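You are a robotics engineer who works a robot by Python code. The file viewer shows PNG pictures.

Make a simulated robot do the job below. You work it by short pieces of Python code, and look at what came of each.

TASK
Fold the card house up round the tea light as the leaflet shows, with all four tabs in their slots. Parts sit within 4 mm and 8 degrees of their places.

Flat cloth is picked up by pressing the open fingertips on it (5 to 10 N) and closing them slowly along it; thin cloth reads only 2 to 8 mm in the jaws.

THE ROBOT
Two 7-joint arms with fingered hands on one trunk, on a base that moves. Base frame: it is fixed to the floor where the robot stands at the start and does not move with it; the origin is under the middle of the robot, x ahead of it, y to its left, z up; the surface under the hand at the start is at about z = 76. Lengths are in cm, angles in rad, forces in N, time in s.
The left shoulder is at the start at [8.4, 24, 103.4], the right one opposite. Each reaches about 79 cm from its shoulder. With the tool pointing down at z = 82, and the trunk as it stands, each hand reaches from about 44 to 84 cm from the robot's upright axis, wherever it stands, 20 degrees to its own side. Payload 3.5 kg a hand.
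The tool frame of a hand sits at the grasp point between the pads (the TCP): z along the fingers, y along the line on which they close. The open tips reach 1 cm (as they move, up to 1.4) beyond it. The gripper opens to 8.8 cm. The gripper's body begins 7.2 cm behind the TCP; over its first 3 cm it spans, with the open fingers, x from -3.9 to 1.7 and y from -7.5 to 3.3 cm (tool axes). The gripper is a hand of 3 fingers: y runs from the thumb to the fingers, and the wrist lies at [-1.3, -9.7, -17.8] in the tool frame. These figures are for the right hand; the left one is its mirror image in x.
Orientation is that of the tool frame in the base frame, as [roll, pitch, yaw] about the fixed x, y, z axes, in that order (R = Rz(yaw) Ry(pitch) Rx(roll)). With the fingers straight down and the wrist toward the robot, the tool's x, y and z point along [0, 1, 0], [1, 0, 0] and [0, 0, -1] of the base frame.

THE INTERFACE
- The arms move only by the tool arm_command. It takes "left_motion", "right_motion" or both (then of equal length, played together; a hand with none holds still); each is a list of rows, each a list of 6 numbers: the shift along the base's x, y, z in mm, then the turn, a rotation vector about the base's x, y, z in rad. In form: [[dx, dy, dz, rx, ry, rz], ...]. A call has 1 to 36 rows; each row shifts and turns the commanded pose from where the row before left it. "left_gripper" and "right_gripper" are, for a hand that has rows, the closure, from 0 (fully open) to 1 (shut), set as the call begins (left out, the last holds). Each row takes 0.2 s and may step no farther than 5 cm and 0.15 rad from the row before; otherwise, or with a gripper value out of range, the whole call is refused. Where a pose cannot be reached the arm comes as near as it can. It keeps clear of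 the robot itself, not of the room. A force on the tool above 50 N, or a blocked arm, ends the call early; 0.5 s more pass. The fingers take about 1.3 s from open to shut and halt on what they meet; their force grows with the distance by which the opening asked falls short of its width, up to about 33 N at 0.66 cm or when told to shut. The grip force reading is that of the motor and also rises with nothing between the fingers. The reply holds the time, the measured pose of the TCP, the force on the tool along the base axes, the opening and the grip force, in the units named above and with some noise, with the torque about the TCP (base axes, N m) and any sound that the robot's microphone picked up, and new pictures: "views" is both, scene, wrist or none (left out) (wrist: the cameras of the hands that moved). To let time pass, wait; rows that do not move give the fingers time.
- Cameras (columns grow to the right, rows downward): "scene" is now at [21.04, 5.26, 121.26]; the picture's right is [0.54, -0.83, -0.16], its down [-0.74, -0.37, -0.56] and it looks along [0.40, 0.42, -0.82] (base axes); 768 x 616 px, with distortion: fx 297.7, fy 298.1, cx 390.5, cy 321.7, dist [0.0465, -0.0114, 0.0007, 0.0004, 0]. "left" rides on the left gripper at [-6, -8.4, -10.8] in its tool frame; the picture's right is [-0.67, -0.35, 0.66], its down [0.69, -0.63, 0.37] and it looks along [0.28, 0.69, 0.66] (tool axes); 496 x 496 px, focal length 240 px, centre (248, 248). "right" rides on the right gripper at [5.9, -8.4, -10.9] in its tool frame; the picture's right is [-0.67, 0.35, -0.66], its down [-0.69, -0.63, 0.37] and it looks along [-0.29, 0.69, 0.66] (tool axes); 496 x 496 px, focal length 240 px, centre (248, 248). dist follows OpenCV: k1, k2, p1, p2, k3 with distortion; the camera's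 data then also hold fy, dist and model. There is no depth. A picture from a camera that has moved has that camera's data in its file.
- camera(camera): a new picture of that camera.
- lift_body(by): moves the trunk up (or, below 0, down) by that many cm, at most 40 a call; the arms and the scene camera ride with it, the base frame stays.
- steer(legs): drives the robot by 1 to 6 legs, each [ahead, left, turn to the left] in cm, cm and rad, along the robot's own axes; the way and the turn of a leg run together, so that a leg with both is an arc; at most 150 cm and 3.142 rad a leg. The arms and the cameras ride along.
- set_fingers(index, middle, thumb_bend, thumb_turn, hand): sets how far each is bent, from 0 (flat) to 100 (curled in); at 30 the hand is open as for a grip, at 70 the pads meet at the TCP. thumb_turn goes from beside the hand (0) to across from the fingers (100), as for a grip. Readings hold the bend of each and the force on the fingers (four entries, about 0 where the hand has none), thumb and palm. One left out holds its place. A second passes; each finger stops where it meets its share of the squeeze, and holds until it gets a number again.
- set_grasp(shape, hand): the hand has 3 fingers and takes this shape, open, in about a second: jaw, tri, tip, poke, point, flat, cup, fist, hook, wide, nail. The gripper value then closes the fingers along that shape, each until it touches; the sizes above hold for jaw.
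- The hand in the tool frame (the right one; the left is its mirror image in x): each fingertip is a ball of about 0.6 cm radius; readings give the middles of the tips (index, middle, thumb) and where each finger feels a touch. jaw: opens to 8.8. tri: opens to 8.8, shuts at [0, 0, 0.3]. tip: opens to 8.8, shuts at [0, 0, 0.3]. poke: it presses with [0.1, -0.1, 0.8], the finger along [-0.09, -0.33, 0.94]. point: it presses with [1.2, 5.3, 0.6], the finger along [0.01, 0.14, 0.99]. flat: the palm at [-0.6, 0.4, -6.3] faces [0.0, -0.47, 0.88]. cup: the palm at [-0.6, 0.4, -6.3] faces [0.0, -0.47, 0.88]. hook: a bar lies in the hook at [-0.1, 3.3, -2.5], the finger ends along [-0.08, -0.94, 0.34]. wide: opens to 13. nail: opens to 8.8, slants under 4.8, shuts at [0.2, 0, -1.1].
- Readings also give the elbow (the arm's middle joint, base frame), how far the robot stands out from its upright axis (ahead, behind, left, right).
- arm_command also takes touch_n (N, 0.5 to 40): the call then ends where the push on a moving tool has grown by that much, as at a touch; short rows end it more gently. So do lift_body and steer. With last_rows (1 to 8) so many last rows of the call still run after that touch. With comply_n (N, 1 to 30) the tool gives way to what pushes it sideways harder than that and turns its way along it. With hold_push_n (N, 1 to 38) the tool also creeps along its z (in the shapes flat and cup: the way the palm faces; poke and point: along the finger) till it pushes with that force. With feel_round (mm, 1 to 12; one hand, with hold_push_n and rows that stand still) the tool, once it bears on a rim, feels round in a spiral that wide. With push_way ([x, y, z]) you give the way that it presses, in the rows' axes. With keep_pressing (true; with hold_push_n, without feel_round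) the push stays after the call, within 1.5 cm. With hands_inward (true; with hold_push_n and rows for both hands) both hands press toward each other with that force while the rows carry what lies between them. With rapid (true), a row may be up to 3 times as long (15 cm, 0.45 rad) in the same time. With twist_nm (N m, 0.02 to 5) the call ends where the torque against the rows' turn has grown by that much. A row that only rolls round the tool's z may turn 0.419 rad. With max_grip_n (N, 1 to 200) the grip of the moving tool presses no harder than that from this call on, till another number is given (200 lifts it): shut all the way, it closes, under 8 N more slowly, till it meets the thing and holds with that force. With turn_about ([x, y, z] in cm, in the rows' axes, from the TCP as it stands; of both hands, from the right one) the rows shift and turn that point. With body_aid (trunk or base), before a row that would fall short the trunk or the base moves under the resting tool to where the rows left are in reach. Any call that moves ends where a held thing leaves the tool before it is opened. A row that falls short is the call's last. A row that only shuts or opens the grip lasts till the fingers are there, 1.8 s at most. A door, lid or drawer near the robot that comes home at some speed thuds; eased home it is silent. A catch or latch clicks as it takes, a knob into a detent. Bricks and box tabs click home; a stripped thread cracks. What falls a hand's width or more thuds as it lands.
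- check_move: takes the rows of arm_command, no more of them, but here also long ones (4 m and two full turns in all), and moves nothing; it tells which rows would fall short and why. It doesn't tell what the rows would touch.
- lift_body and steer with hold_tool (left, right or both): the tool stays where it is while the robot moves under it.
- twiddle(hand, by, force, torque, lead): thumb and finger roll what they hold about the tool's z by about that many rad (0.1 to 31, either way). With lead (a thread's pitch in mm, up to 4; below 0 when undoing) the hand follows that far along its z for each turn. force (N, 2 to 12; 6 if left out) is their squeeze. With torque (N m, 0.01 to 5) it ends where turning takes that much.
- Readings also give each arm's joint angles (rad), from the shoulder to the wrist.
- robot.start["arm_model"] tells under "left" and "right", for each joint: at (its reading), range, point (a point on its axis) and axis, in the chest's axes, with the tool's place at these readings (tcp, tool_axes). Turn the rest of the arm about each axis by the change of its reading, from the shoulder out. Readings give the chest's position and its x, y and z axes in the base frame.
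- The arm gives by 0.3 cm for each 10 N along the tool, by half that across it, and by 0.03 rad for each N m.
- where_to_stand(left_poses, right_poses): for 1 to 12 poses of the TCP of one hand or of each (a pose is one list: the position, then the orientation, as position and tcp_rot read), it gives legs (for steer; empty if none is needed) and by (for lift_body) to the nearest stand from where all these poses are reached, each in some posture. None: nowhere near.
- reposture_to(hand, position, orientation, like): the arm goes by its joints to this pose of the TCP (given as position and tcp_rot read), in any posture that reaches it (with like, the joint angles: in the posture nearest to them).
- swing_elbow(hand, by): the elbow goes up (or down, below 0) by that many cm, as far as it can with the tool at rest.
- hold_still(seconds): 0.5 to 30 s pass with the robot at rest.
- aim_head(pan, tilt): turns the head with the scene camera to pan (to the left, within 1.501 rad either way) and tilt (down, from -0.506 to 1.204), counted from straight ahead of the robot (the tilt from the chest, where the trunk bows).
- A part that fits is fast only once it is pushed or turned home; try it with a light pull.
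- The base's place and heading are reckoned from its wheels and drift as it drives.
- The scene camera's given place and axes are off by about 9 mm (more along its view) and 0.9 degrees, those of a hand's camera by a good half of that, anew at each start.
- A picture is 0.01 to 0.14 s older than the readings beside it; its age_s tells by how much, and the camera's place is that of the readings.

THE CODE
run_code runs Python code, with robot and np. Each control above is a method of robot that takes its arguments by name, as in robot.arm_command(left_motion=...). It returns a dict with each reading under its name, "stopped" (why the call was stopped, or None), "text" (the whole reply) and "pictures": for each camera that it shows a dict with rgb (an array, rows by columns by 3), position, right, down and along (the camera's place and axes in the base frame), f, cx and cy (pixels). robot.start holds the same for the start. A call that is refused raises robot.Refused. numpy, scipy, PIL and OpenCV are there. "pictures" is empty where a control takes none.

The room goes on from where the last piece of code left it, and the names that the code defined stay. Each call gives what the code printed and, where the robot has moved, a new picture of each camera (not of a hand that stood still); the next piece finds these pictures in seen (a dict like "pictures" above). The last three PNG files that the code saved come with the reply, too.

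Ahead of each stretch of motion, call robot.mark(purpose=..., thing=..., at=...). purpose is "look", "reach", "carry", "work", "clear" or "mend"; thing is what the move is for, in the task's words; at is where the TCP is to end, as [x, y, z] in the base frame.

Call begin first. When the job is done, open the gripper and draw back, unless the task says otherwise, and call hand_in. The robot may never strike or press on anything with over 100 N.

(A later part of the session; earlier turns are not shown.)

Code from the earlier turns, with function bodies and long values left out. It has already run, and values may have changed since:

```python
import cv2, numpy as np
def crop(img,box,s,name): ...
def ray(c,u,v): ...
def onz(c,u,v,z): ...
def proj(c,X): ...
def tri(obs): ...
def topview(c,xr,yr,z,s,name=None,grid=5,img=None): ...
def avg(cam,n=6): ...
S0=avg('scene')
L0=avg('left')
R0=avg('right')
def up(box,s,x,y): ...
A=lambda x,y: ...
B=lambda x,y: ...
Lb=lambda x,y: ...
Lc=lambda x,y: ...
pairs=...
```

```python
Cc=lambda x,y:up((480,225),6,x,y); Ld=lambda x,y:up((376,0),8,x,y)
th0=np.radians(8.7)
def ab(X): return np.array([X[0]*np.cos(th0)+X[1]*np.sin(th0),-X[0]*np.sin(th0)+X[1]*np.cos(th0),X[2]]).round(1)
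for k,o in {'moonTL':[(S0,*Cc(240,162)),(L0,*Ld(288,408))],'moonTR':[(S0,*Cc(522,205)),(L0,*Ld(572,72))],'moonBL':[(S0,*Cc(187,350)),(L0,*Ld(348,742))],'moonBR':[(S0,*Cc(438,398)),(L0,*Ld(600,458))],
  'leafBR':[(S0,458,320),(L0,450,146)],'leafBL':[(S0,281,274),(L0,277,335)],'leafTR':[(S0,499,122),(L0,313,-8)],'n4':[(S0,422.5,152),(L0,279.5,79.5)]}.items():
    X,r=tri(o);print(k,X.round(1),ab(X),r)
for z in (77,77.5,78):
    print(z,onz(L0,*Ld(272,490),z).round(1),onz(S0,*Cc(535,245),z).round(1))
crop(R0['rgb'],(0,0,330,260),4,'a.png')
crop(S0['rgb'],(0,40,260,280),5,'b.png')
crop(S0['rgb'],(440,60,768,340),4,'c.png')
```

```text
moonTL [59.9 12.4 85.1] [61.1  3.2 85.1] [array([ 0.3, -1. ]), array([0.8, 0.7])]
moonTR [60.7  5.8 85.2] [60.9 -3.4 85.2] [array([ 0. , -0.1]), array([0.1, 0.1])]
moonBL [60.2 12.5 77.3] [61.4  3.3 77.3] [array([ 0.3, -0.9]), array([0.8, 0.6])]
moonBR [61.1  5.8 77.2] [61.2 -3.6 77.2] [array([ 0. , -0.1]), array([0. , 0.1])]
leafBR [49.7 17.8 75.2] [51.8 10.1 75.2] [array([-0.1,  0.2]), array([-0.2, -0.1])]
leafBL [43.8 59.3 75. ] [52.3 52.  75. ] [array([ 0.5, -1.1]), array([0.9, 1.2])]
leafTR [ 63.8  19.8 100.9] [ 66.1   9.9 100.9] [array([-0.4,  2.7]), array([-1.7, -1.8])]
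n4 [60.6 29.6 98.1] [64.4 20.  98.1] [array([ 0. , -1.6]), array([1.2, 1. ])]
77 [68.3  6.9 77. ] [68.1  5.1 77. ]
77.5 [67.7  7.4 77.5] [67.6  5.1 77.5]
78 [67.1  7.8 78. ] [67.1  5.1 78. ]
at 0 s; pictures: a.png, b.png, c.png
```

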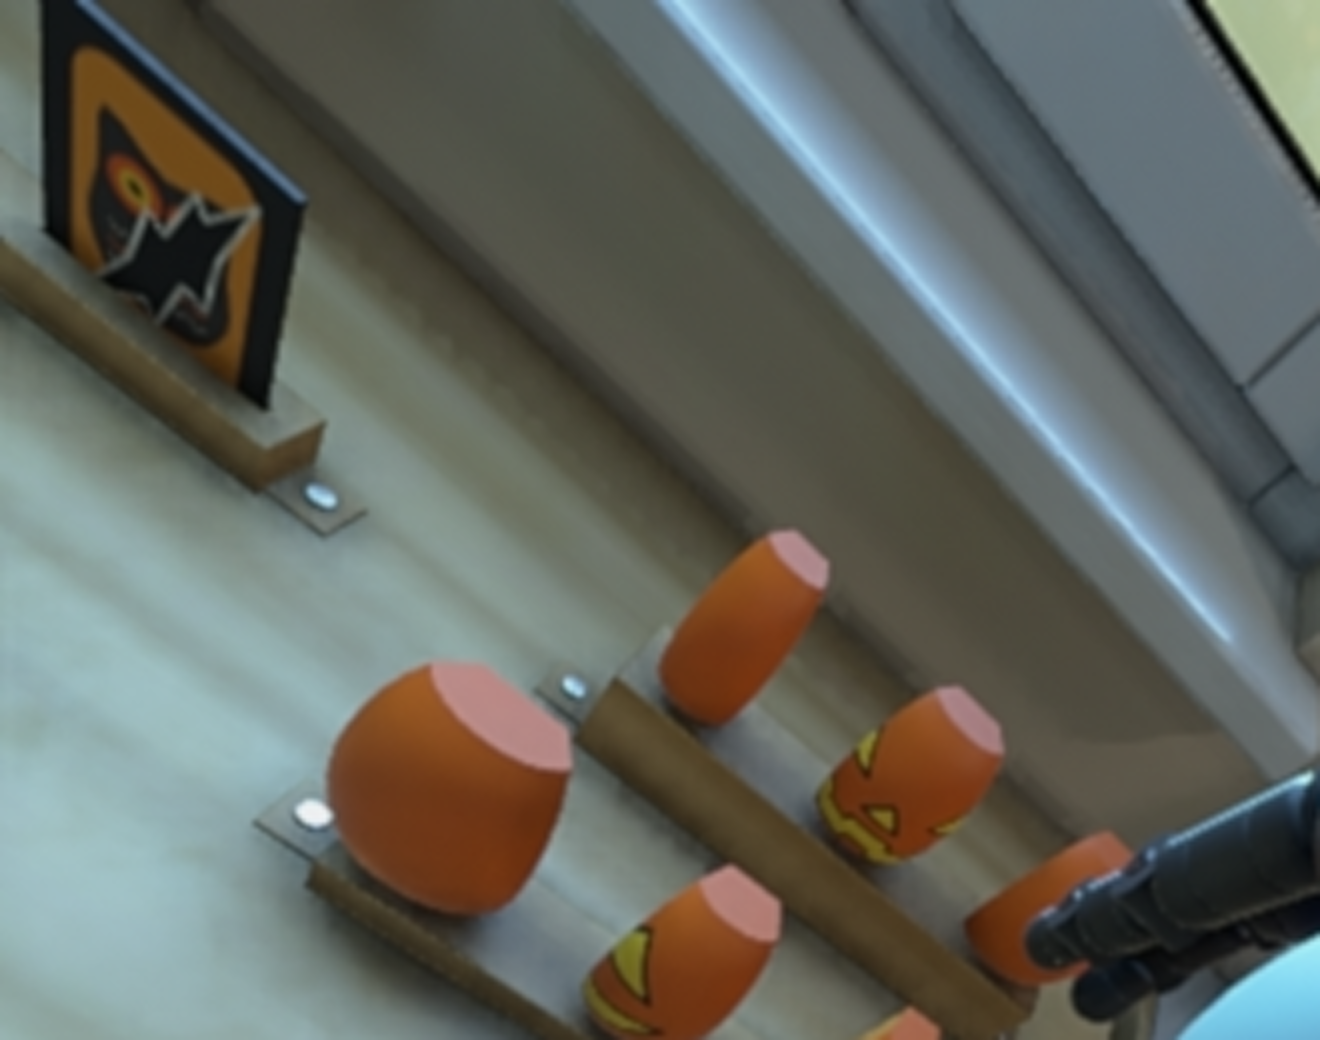

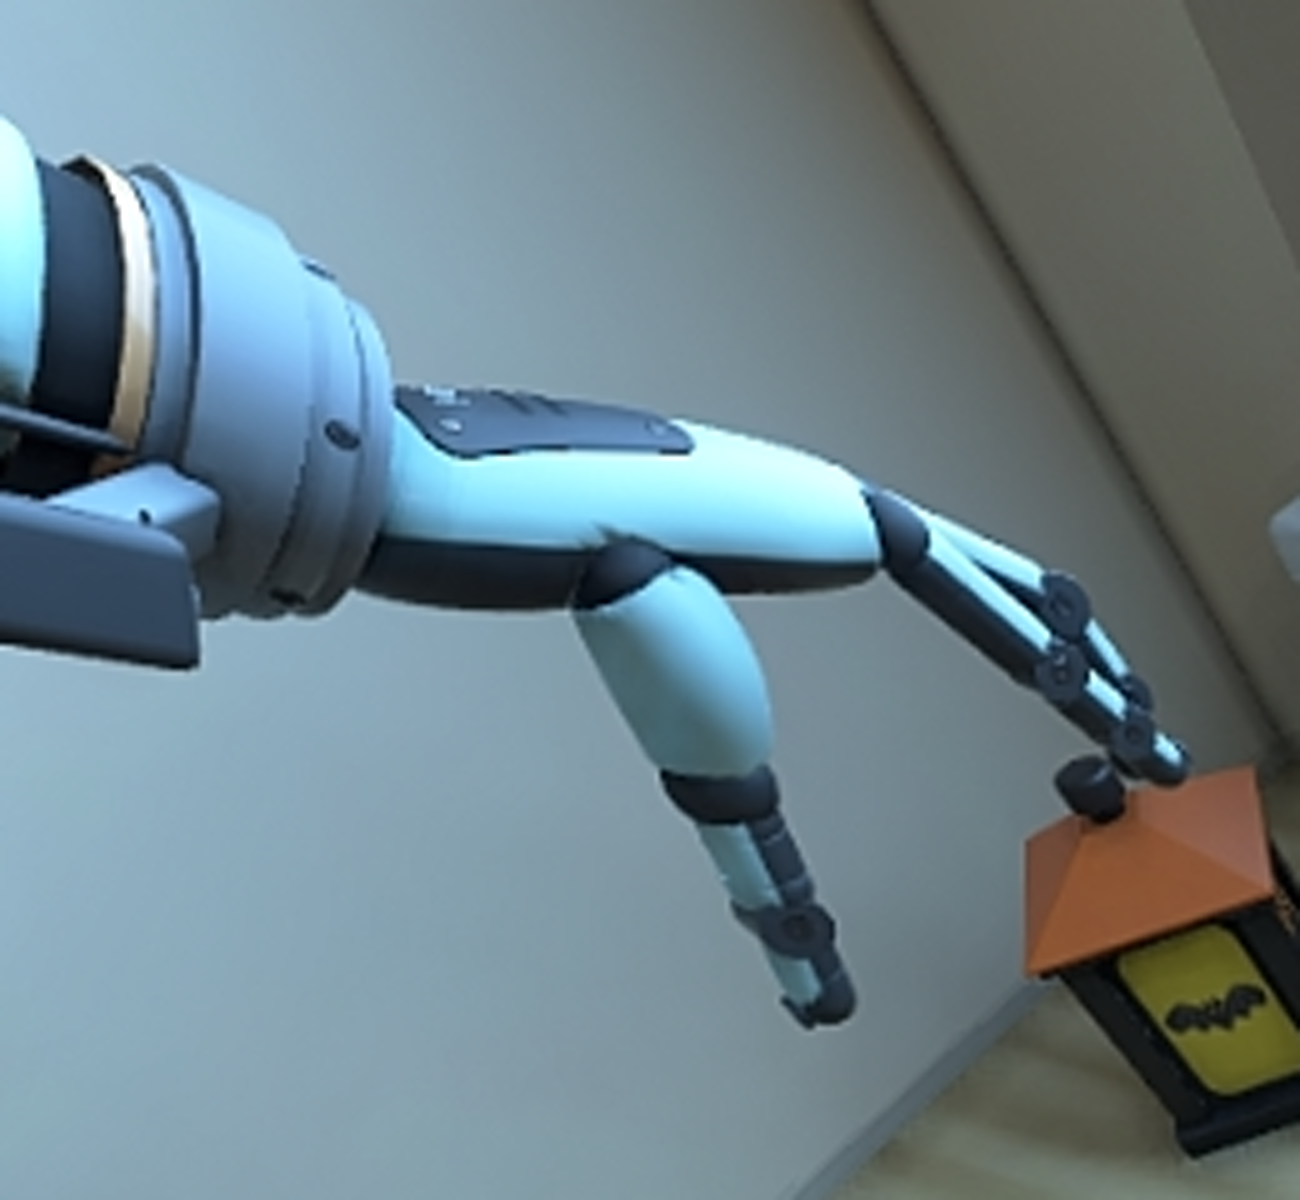

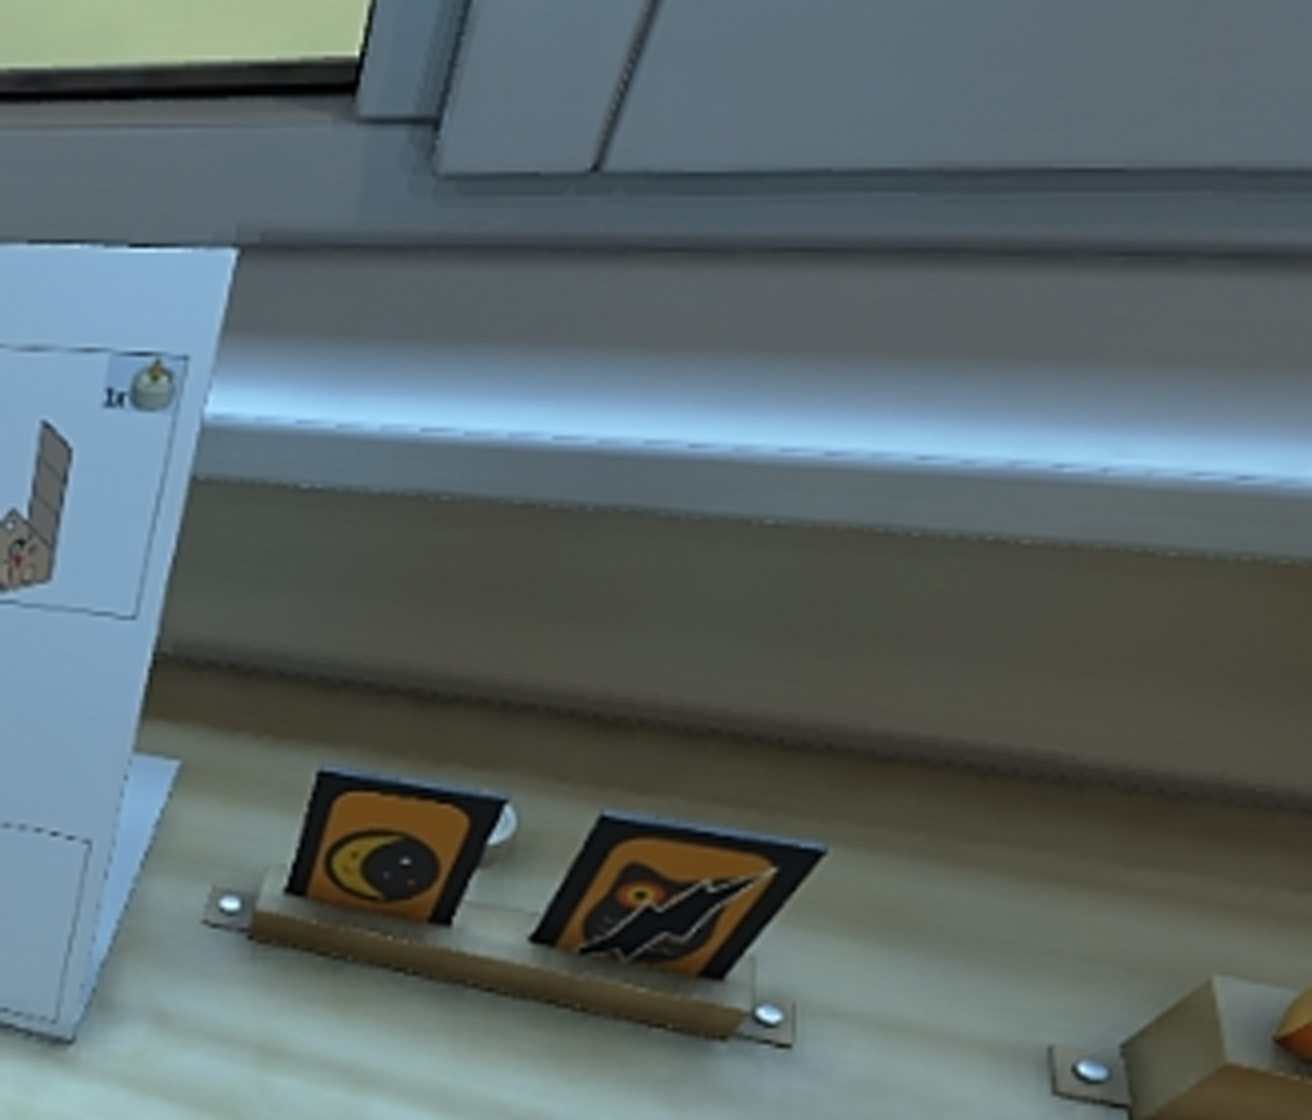

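```python
from scipy.spatial.transform import Rotation as Rot
from scipy.optimize import least_squares
AM=robot.start['arm_model']
def fkc(h,q):
    m=AM[h];R=np.eye(3);t=np.zeros(3);pts=[]
    for i in range(7):
        p=np.array(m['point'][i]);a=np.array(m['axis'][i]);a=a/np.linalg.norm(a)
        pts.append(R@p+t)
        Ri=Rot.from_rotvec(a*(q[i]-m['at'][i])).as_matrix()
        t=R@(p-Ri@p)+t;R=R@Ri
    return R@np.array(m['tcp'])+t,R@np.array(m['tool_axes']).T,np.array(pts)
st=robot.start
CH=(np.array(st['chest position']),np.array(st['chest axes']).T)
def fk(h,q,ch=None):
    ch=ch or CH;p,R,pts=fkc(h,q);return ch[0]+ch[1]@p,ch[1]@R,ch[0]+pts@ch[1].T
def eul(e): return Rot.from_euler('xyz',e).as_matrix()
for h in('left','right'):
    p,R,pts=fk(h,st[h+'_joint angles']);print(p.round(2),st[h+'_position'],pts.round(1))
def ik(h,p,R,q0,ch=None,w=0.02):
    lo,hi=np.array(AM[h]['range']).T
    q0=np.clip(q0,lo+0.021,hi-0.021)
    def f(q):
        pp,RR,_=fk(h,q,ch);return np.r_[pp-p,20*Rot.from_matrix(RR@R.T).as_rotvec(),w*(q-q0)]
    s=least_squares(f,q0,bounds=(lo+0.02,hi-0.02));return s.x,np.linalg.norm(s.fun[:6])
R_def=np.array([[0,1,0],[1,0,0],[0,0,-1.]]).T
def Rz(d): return Rot.from_euler('z',d,degrees=True).as_matrix()
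def Ry(d): return Rot.from_euler('y',d,degrees=True).as_matrix()
def Rx(d): return Rot.from_euler('x',d,degrees=True).as_matrix()
def ori(yaw,pitch=0,roll=0): return Rz(yaw)@Ry(-pitch)@Rx(roll)@R_def   # pitch>0: fingers lean forward (wrist lower)
def track(h,q,p1,R1,ch=None,n=10):
    p0,R0_,_=fk(h,q,ch);rv=Rot.from_matrix(R1@R0_.T).as_rotvec()
    for i in range(1,n+1):
        q,e=ik(h,p0+(np.array(p1)-p0)*i/n,Rot.from_rotvec(rv*i/n).as_matrix()@R0_,q,ch,w=0.2)
    return q,e
qR=np.array(st['right_joint angles']);qL=np.array(st['left_joint angles'])
for p in ([48,-10,78],[45,-25,78]):
  for yaw in (90,45,0,-45,-70,-90):
    q,e=track('right',qR,p,ori(yaw));print('R',p,yaw,q.round(2),round(e,2),fk('right',q)[2][3].round(0))
for p in ([45,10,78],[40,5,78]):
  for yaw in (45,0,-45,-70,-90):
    q,e=track('left',qL,p,ori(yaw));print('L',p,yaw,q.round(2),round(e,2),fk('left',q)[2][3].round(0))
```

```text
[ 33.27  44.87 103.76] [33.57, 44.89, 103.66] [[  9.4  17.3 102.8]
 [  8.5  23.9 103.4]
 [  6.   32.6 102.9]
 [  2.2  53.5 103.7]
 [  9.4  53.  110.1]
 [ 23.6  46.2 121.5]
 [ 26.9  46.2 117.1]]
[ 45.29 -31.65  97.96] [45.48, -31.59, 97.81] [[  9.4 -17.3 102.8]
 [ 11.5 -23.7 103.5]
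 [ 11.4 -32.1 106.7]
 [ 13.8 -51.6 115. ]
 [ 22.  -46.8 116.1]
 [ 35.6 -32.9 115.7]
 [ 38.9 -32.9 111.4]]
R [48, -10, 78] 90 [ 2.31  0.87 -2.49  1.89 -2.73 -0.41 -1.81] 0.0 [ 37. -33. 118.]
R [48, -10, 78] 45 [ 1.2   1.1  -1.04  2.19 -2.53  1.19 -2.83] 0.0 [ 32. -45.  97.]
R [48, -10, 78] 0 [ 1.86  0.97 -1.77  2.26 -2.84  1.53 -1.65] 0.0 [ 39. -37. 108.]
R [48, -10, 78] -45 [ 1.8   0.74 -1.62  2.05 -2.84  2.21 -1.4 ] 0.0 [ 41. -31. 105.]
R [48, -10, 78] -70 [ 1.75  0.65 -1.54  1.87 -2.84  2.49 -1.3 ] 0.0 [ 42. -29. 103.]
R [48, -10, 78] -90 [ 1.71  0.6  -1.47  1.72 -2.84  2.68 -1.21] 0.0 [ 42. -28. 102.]
R [45, -25, 78] 90 [-0.76  2.55  0.44  1.84 -2.84 -0.73 -1.82] 0.38 [ 28. -42. 117.]
R [45, -25, 78] 45 [ 1.37  1.69 -1.46  2.27 -2.04  0.57 -2.98] 0.03 [ 22. -52. 108.]
R [45, -25, 78] 0 [ 1.18  1.55 -1.2   2.45 -2.84  1.34 -2.05] 0.31 [ 24. -51. 105.]
R [45, -25, 78] -45 [ 1.84  1.25 -1.86  2.38 -2.84  1.89 -1.31] 0.0 [ 33. -44. 110.]
R [45, -25, 78] -70 [ 1.67  1.15 -1.6   2.24 -2.84  2.29 -1.26] 0.0 [ 35. -43. 106.]
R [45, -25, 78] -90 [ 1.59  1.09 -1.48  2.11 -2.84  2.52 -1.19] 0.0 [ 36. -42. 104.]
L [45, 10, 78] 45 [-1.13  2.55  1.3   2.31  1.49 -1.47  2.84] 9.71 [ 31.  42. 113.]
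L [45, 10, 78] 0 [-1.13  2.55  1.2   2.33  1.04 -1.13  2.2 ] 5.25 [ 30.  42. 112.]
L [45, 10, 78] -45 [-1.13  2.55  1.14  2.2   0.95 -0.57  1.28] 1.83 [ 30.  42. 112.]
L [45, 10, 78] -70 [-1.13  2.55  1.13  2.07  1.71 -0.34  0.07] 1.77 [ 30.  42. 112.]
L [45, 10, 78] -90 [-1.13  2.55  1.13  1.99  2.43 -0.47 -0.85] 2.88 [ 30.  42. 112.]
L [40, 5, 78] 45 [-1.13  2.55  1.34  2.44  1.51 -1.46  2.93] 12.63 [ 31.  42. 113.]
L [40, 5, 78] 0 [-1.13  2.55  1.24  2.46  1.04 -1.15  2.3 ] 8.34 [ 31.  42. 113.]
L [40, 5, 78] -45 [-1.13  2.55  1.18  2.37  0.82 -0.66  1.51] 4.61 [ 30.  42. 112.]
L [40, 5, 78] -70 [-1.13  2.55  1.17  2.27  1.17 -0.38  0.67] 3.96 [ 30.  42. 112.]
L [40, 5, 78] -90 [-1.13  2.55  1.17  2.19  1.97 -0.35 -0.39] 4.53 [ 30.  42. 112.]
at 0 s; pictures: none, as the robot has not moved
```

```python
LOG=[]
def show(r,hs=('left','right')):
    global CH,last
    last=r;LOG.append(r)
    if 'chest position' in r: CH=(np.array(r['chest position']),np.array(r['chest axes']).T)
    print('t',r.get('t'),'stopped',r.get('stopped'))
    for h in hs:
        print(h,r[h+'_position'],r[h+'_tcp_rot'],'F',r[h+'_wrist_force'],'T',r[h+'_torque'],'open',r[h+'_opening'],'bend',r[h+'_bend'],'ff',r[h+'_finger forces'],'\n   q',r[h+'_joint angles'],'elb',r[h+'_elbow'])
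robot.mark(purpose='reach',thing='card house',at=[0,59,103.7])
r=robot.steer(legs=[[-27.0,11.9,0.145]])
print(r['text']);show(r,())
```

```text
t: 2.4
left_position: [-1.12, 59.27, 103.54]
left_tcp_rot: [-3.141, 0.001, 1.714]
left_wrist_force: [0.4, 0.0, 0.4]
left_torque: [0.01, 0.01, 0.0]
left_opening: 8.76
left_grasp_force: 0.0
left_shape: jaw
left_bend: [30.0, 30.0, 30.0, 97.0]
left_finger forces: [0.0, 0.0, 0.0, 0.0, 0.1, 0.0]
left_fingertips: [[-0.57, 4.89, 0.28], [0.86, 5.01, 0.27], [0.05, -5.02, 0.11]]
left_joint angles: [-0.548, 1.375, 1.548, 2.175, 2.379, -1.955, 0.997]
left_elbow: [-33.27, 63.52, 103.78]
right_position: [21.7, -14.84, 98.09]
right_tcp_rot: [-3.14, 0.002, 1.716]
right_wrist_force: [0.7, 0.4, -0.5]
right_torque: [0.02, -0.01, -0.04]
right_opening: 8.75
right_grasp_force: 0.0
right_shape: jaw
right_bend: [30.0, 30.0, 30.0, 97.0]
right_finger forces: [0.0, 0.0, 0.0, 0.1, 0.0, 0.1]
right_fingertips: [[0.48, 4.89, 0.19], [-0.86, 5.0, 0.25], [0.0, -4.98, 0.03]]
right_joint angles: [1.225, 1.993, -0.627, 2.328, -1.955, 1.321, -2.595]
right_elbow: [-6.57, -38.91, 115.12]
trunk travel left (down, up): [-12.5, 32.9]
robot x, y, heading: [-28.04, 10.01, 0.141]
stands out: [51.8, 25.6, 60.2, 59.1]
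chest position: [-22.1, 10.74, 103.88]
chest axes: [[0.9493, 0.1377, -0.2825], [-0.1438, 0.9896, -0.0008], [0.2795, 0.0414, 0.9593]]
head pan, tilt: [0.593, 0.731]
t 2.4 stopped None
at 2 s; pictures: scene, right, left
```

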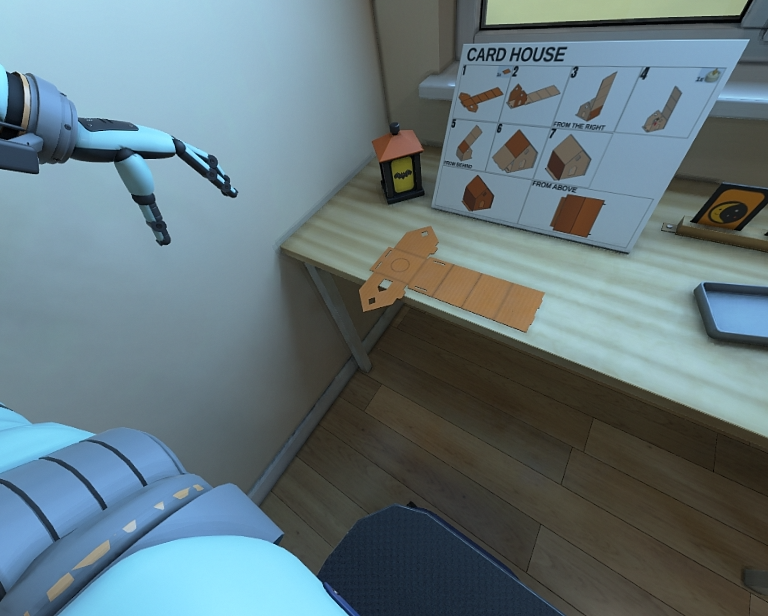

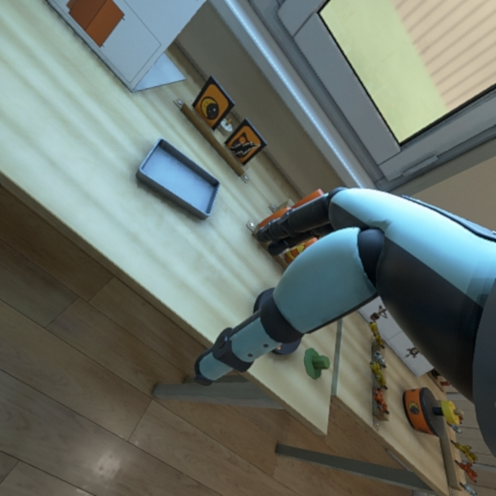

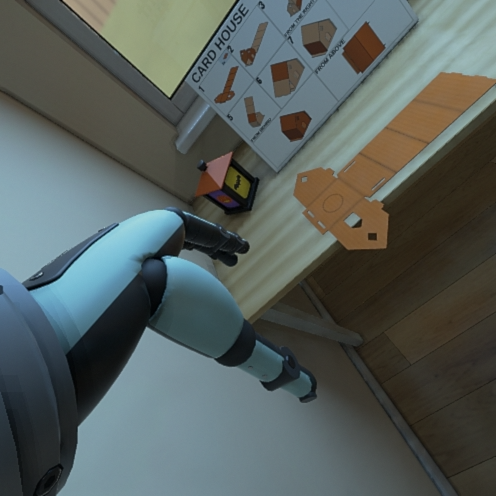

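```python
S1=avg('scene');L1=avg('left');R1=avg('right')
crop(L1['rgb'],(285,135,405,260),10,'a.png')
crop(S1['rgb'],(350,218,470,318),11,'b.png')
crop(L1['rgb'],(376,60,496,180),10,'c.png')
print({k:v for k,v in S1.items() if k!='rgb'})
```

```text
{'position': array([ -7.76,  18.17, 121.28]), 'right': array([ 0.6505, -0.743 , -0.1575]), 'down': array([-0.6795, -0.4766, -0.5578]), 'along': array([ 0.3394,  0.4698, -0.8149]), 'f': 297.7, 'cx': 390.5, 'cy': 321.7, 'fy': 298.1, 'dist': array([ 0.0465, -0.0114,  0.0007,  0.0004,  0.    ]), 'model': 'radial', 'age_s': 0.032}
at 2 s; pictures: a.png, b.png, c.png
```

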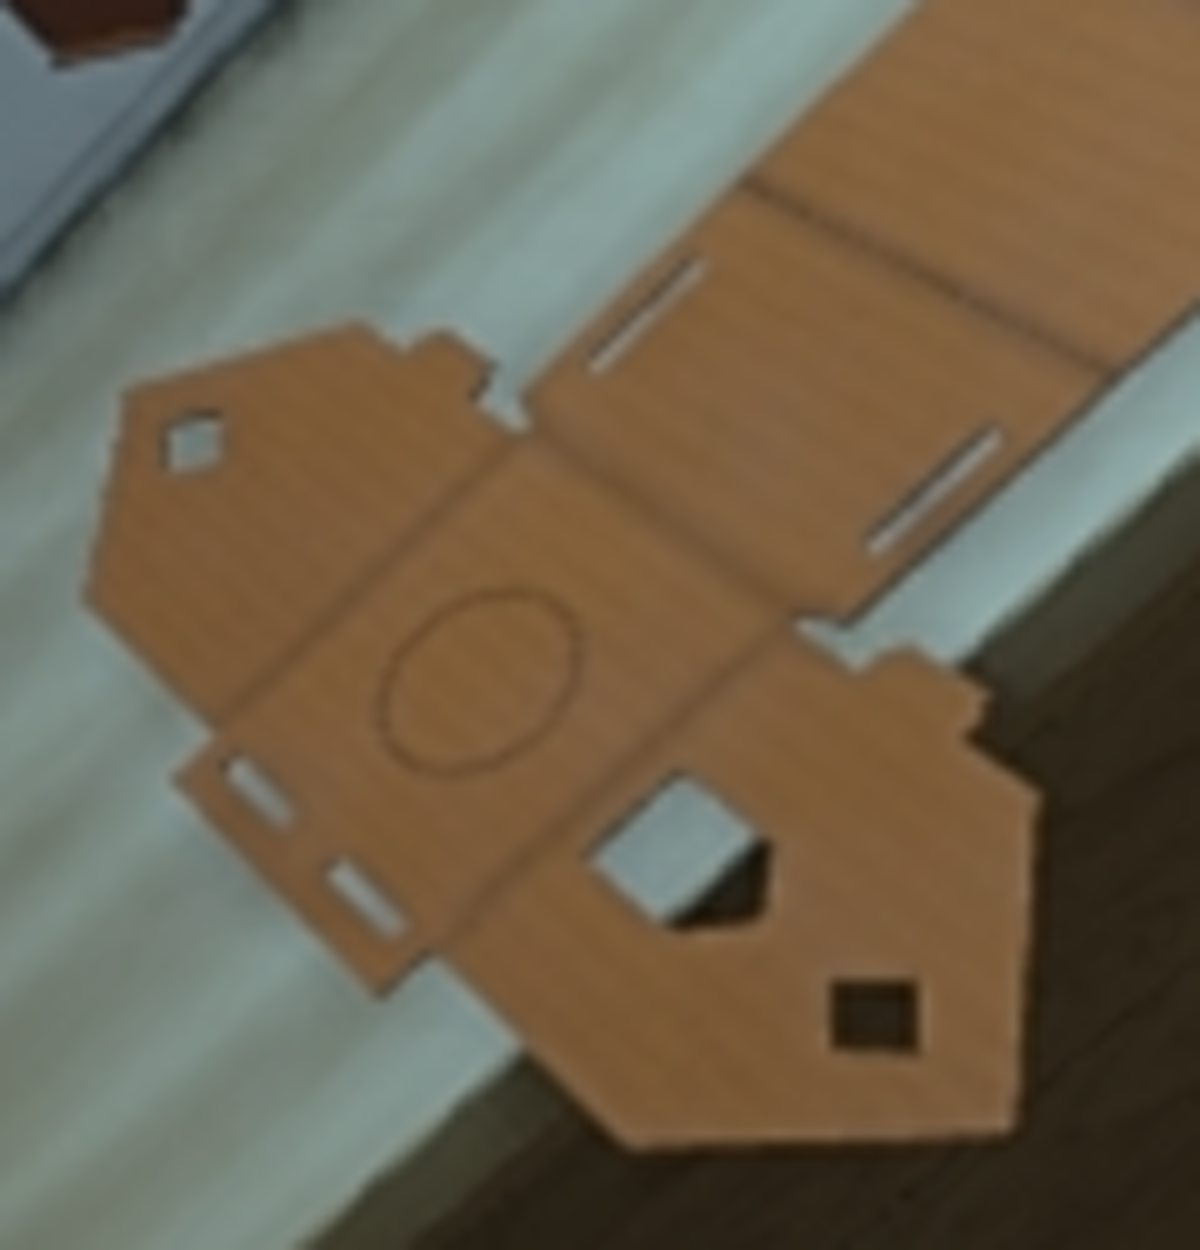

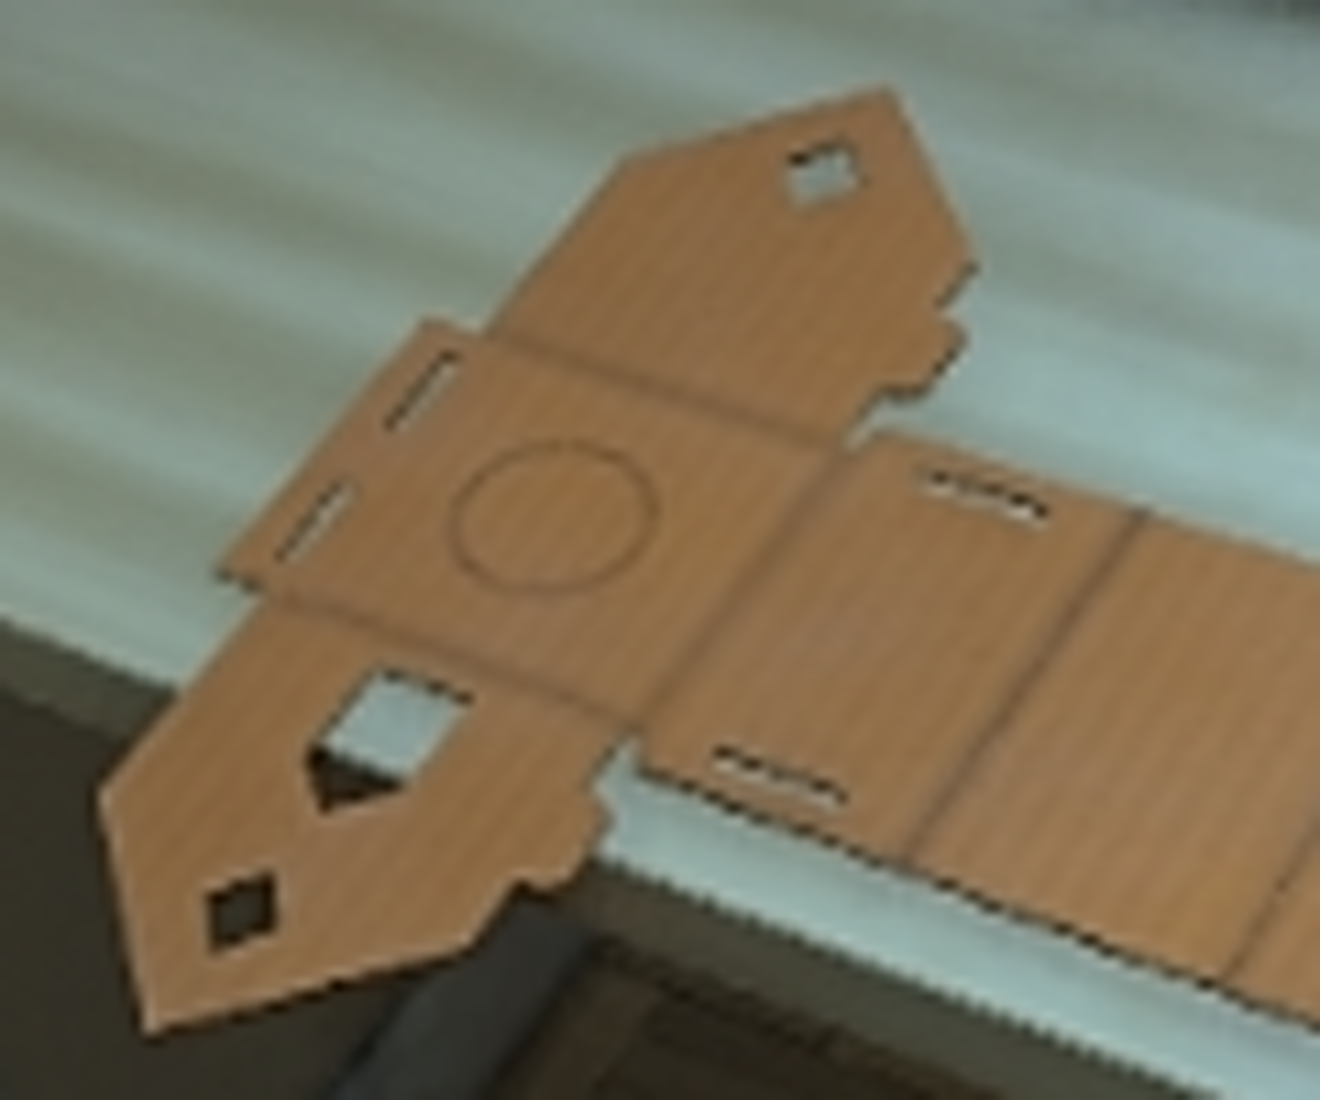

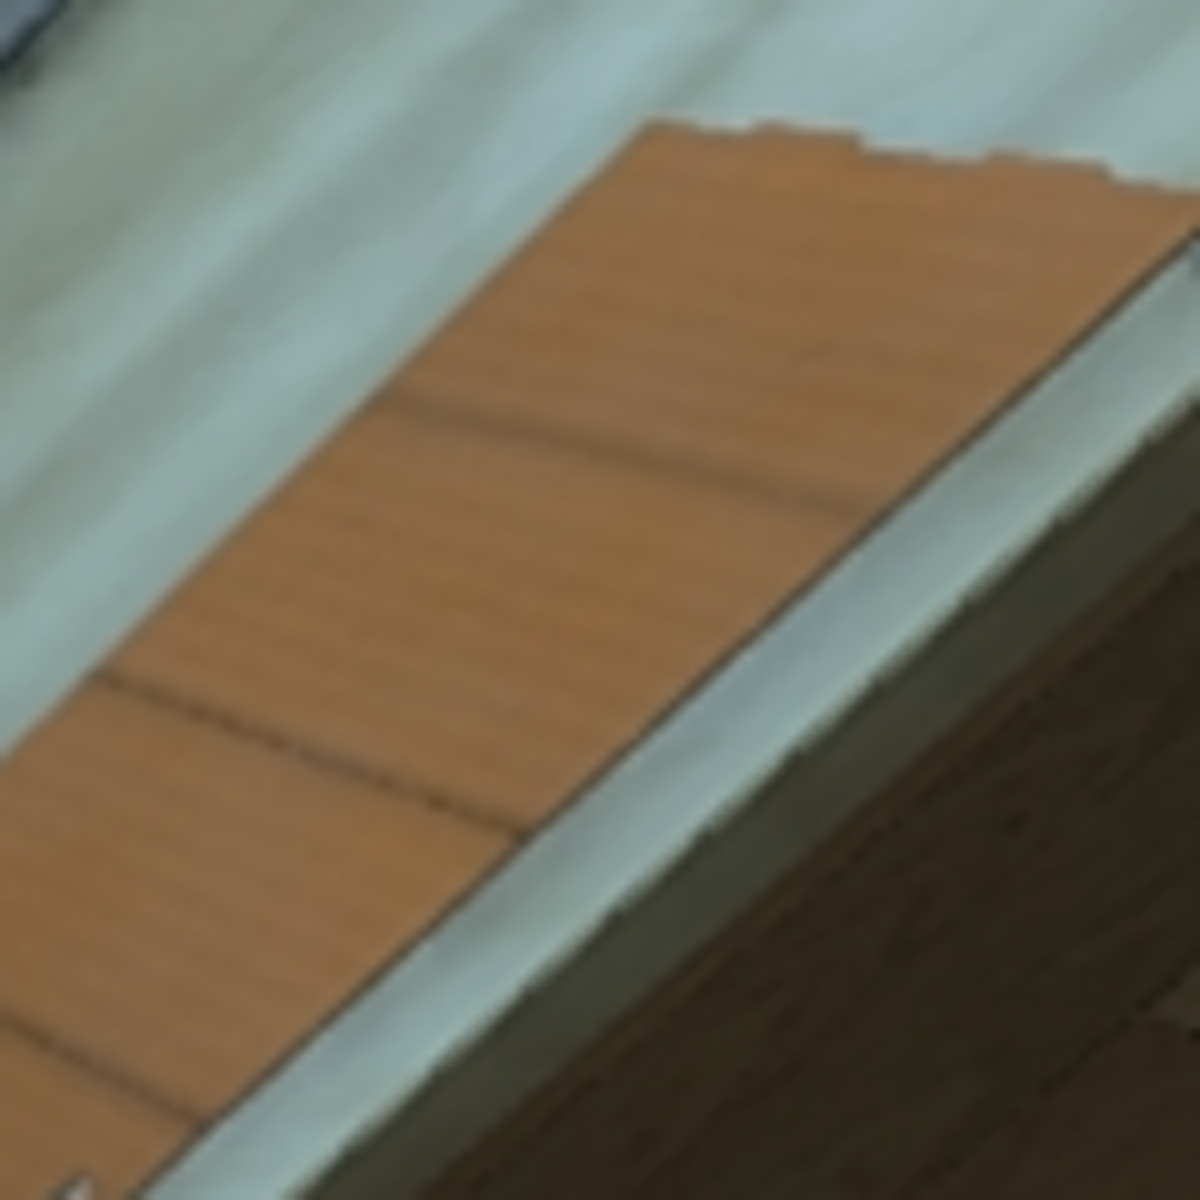

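```python
La=lambda x,y:up((285,135),10,x,y); Sb=lambda x,y:up((350,218),11,x,y); Le=lambda x,y:up((376,60),10,x,y)
obs={} # name -> list of (view,u,v)
def add(n,v,uv): obs.setdefault(n,[]).append((v,uv[0],uv[1]))
for k,(s,l) in pairs.items(): add(k,'S0',s);add(k,'L0',l)
for k,s in {'peakF':A(85,1198),'eaveFL':A(100,930),'eaveFR':A(400,1073),'eaveBL':A(722,192),'flNearL':A(270,662),'flNearG':A(313,682),'r1Near':B(332,652),'r2Far':B(860,312),'r2Near':B(603,768),'endFar':B(1117,403),'endNear':B(873,897),'winF':A(203,1052),'fs1':A(492,455),'fs2':A(368,600)}.items(): add(k,'S0',s)
add('fs1','L0',Lb(287,737))
for k,s in {'peakB':La(125,392),'eaveB':La(360,320),'eaveBL':La(82,598),'flFarL':La(172,778),'flFarG':La(216,730),'circ':La(480,683),'wFar0':La(522,398),'wFar1':La(745,178),'wNear0':La(843,624),'wNear1':La(1112,373),
 'slotF':La(647,317),'slotN':La(935,492),'win':La(193,443),'notchF':La(525,433),'notchN':La(793,620),'peakF':La(1017,1133),'eaveFL':La(628,1150),'eaveFR':La(1042,797),'flNearL':La(380,996),'flNearG':La(433,952),'winF':La(874,1016),'fs1':La(259,792),'fs2':La(365,897),
 'r1Far':Le(100,673),'r1Near':Le(527,835),'r2Far':Le(383,395),'r2Near':Le(868,518),'endFar':Le(648,118)}.items(): add(k,'L1',s)
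for k,s in {'peakB':Sb(888,85),'eaveB':Sb(978,263),'eaveBL':Sb(625,157),'flFarL':Sb(428,315),'flFarG':Sb(482,332),'circ':Sb(555,518),'wFar0':Sb(882,428),'wFar1':Sb(1146,510),'wNear0':Sb(635,768),'wNear1':Sb(905,860),
 'slotF':Sb(983,497),'slotN':Sb(778,778),'win':Sb(822,173),'notchF':Sb(843,445),'notchN':Sb(632,727),'peakF':Sb(145,1032),'eaveFL':Sb(98,797),'eaveFR':Sb(467,945),'flNearL':Sb(214,572),'flNearG':Sb(265,592),'winF':Sb(241,912),'fs1':Sb(423,392),'fs2':Sb(316,522),'r1Near':Sb(1228,980)}.items(): add(k,'S1',s)
crop(S1['rgb'],(455,255,555,345),10,'a.png')
crop(S1['rgb'],(420,30,768,270),4,'b.png')
crop(R1['rgb'],(40,0,290,230),5,'c.png')
```

```text
at 2 s; pictures: a.png, b.png, c.png
```

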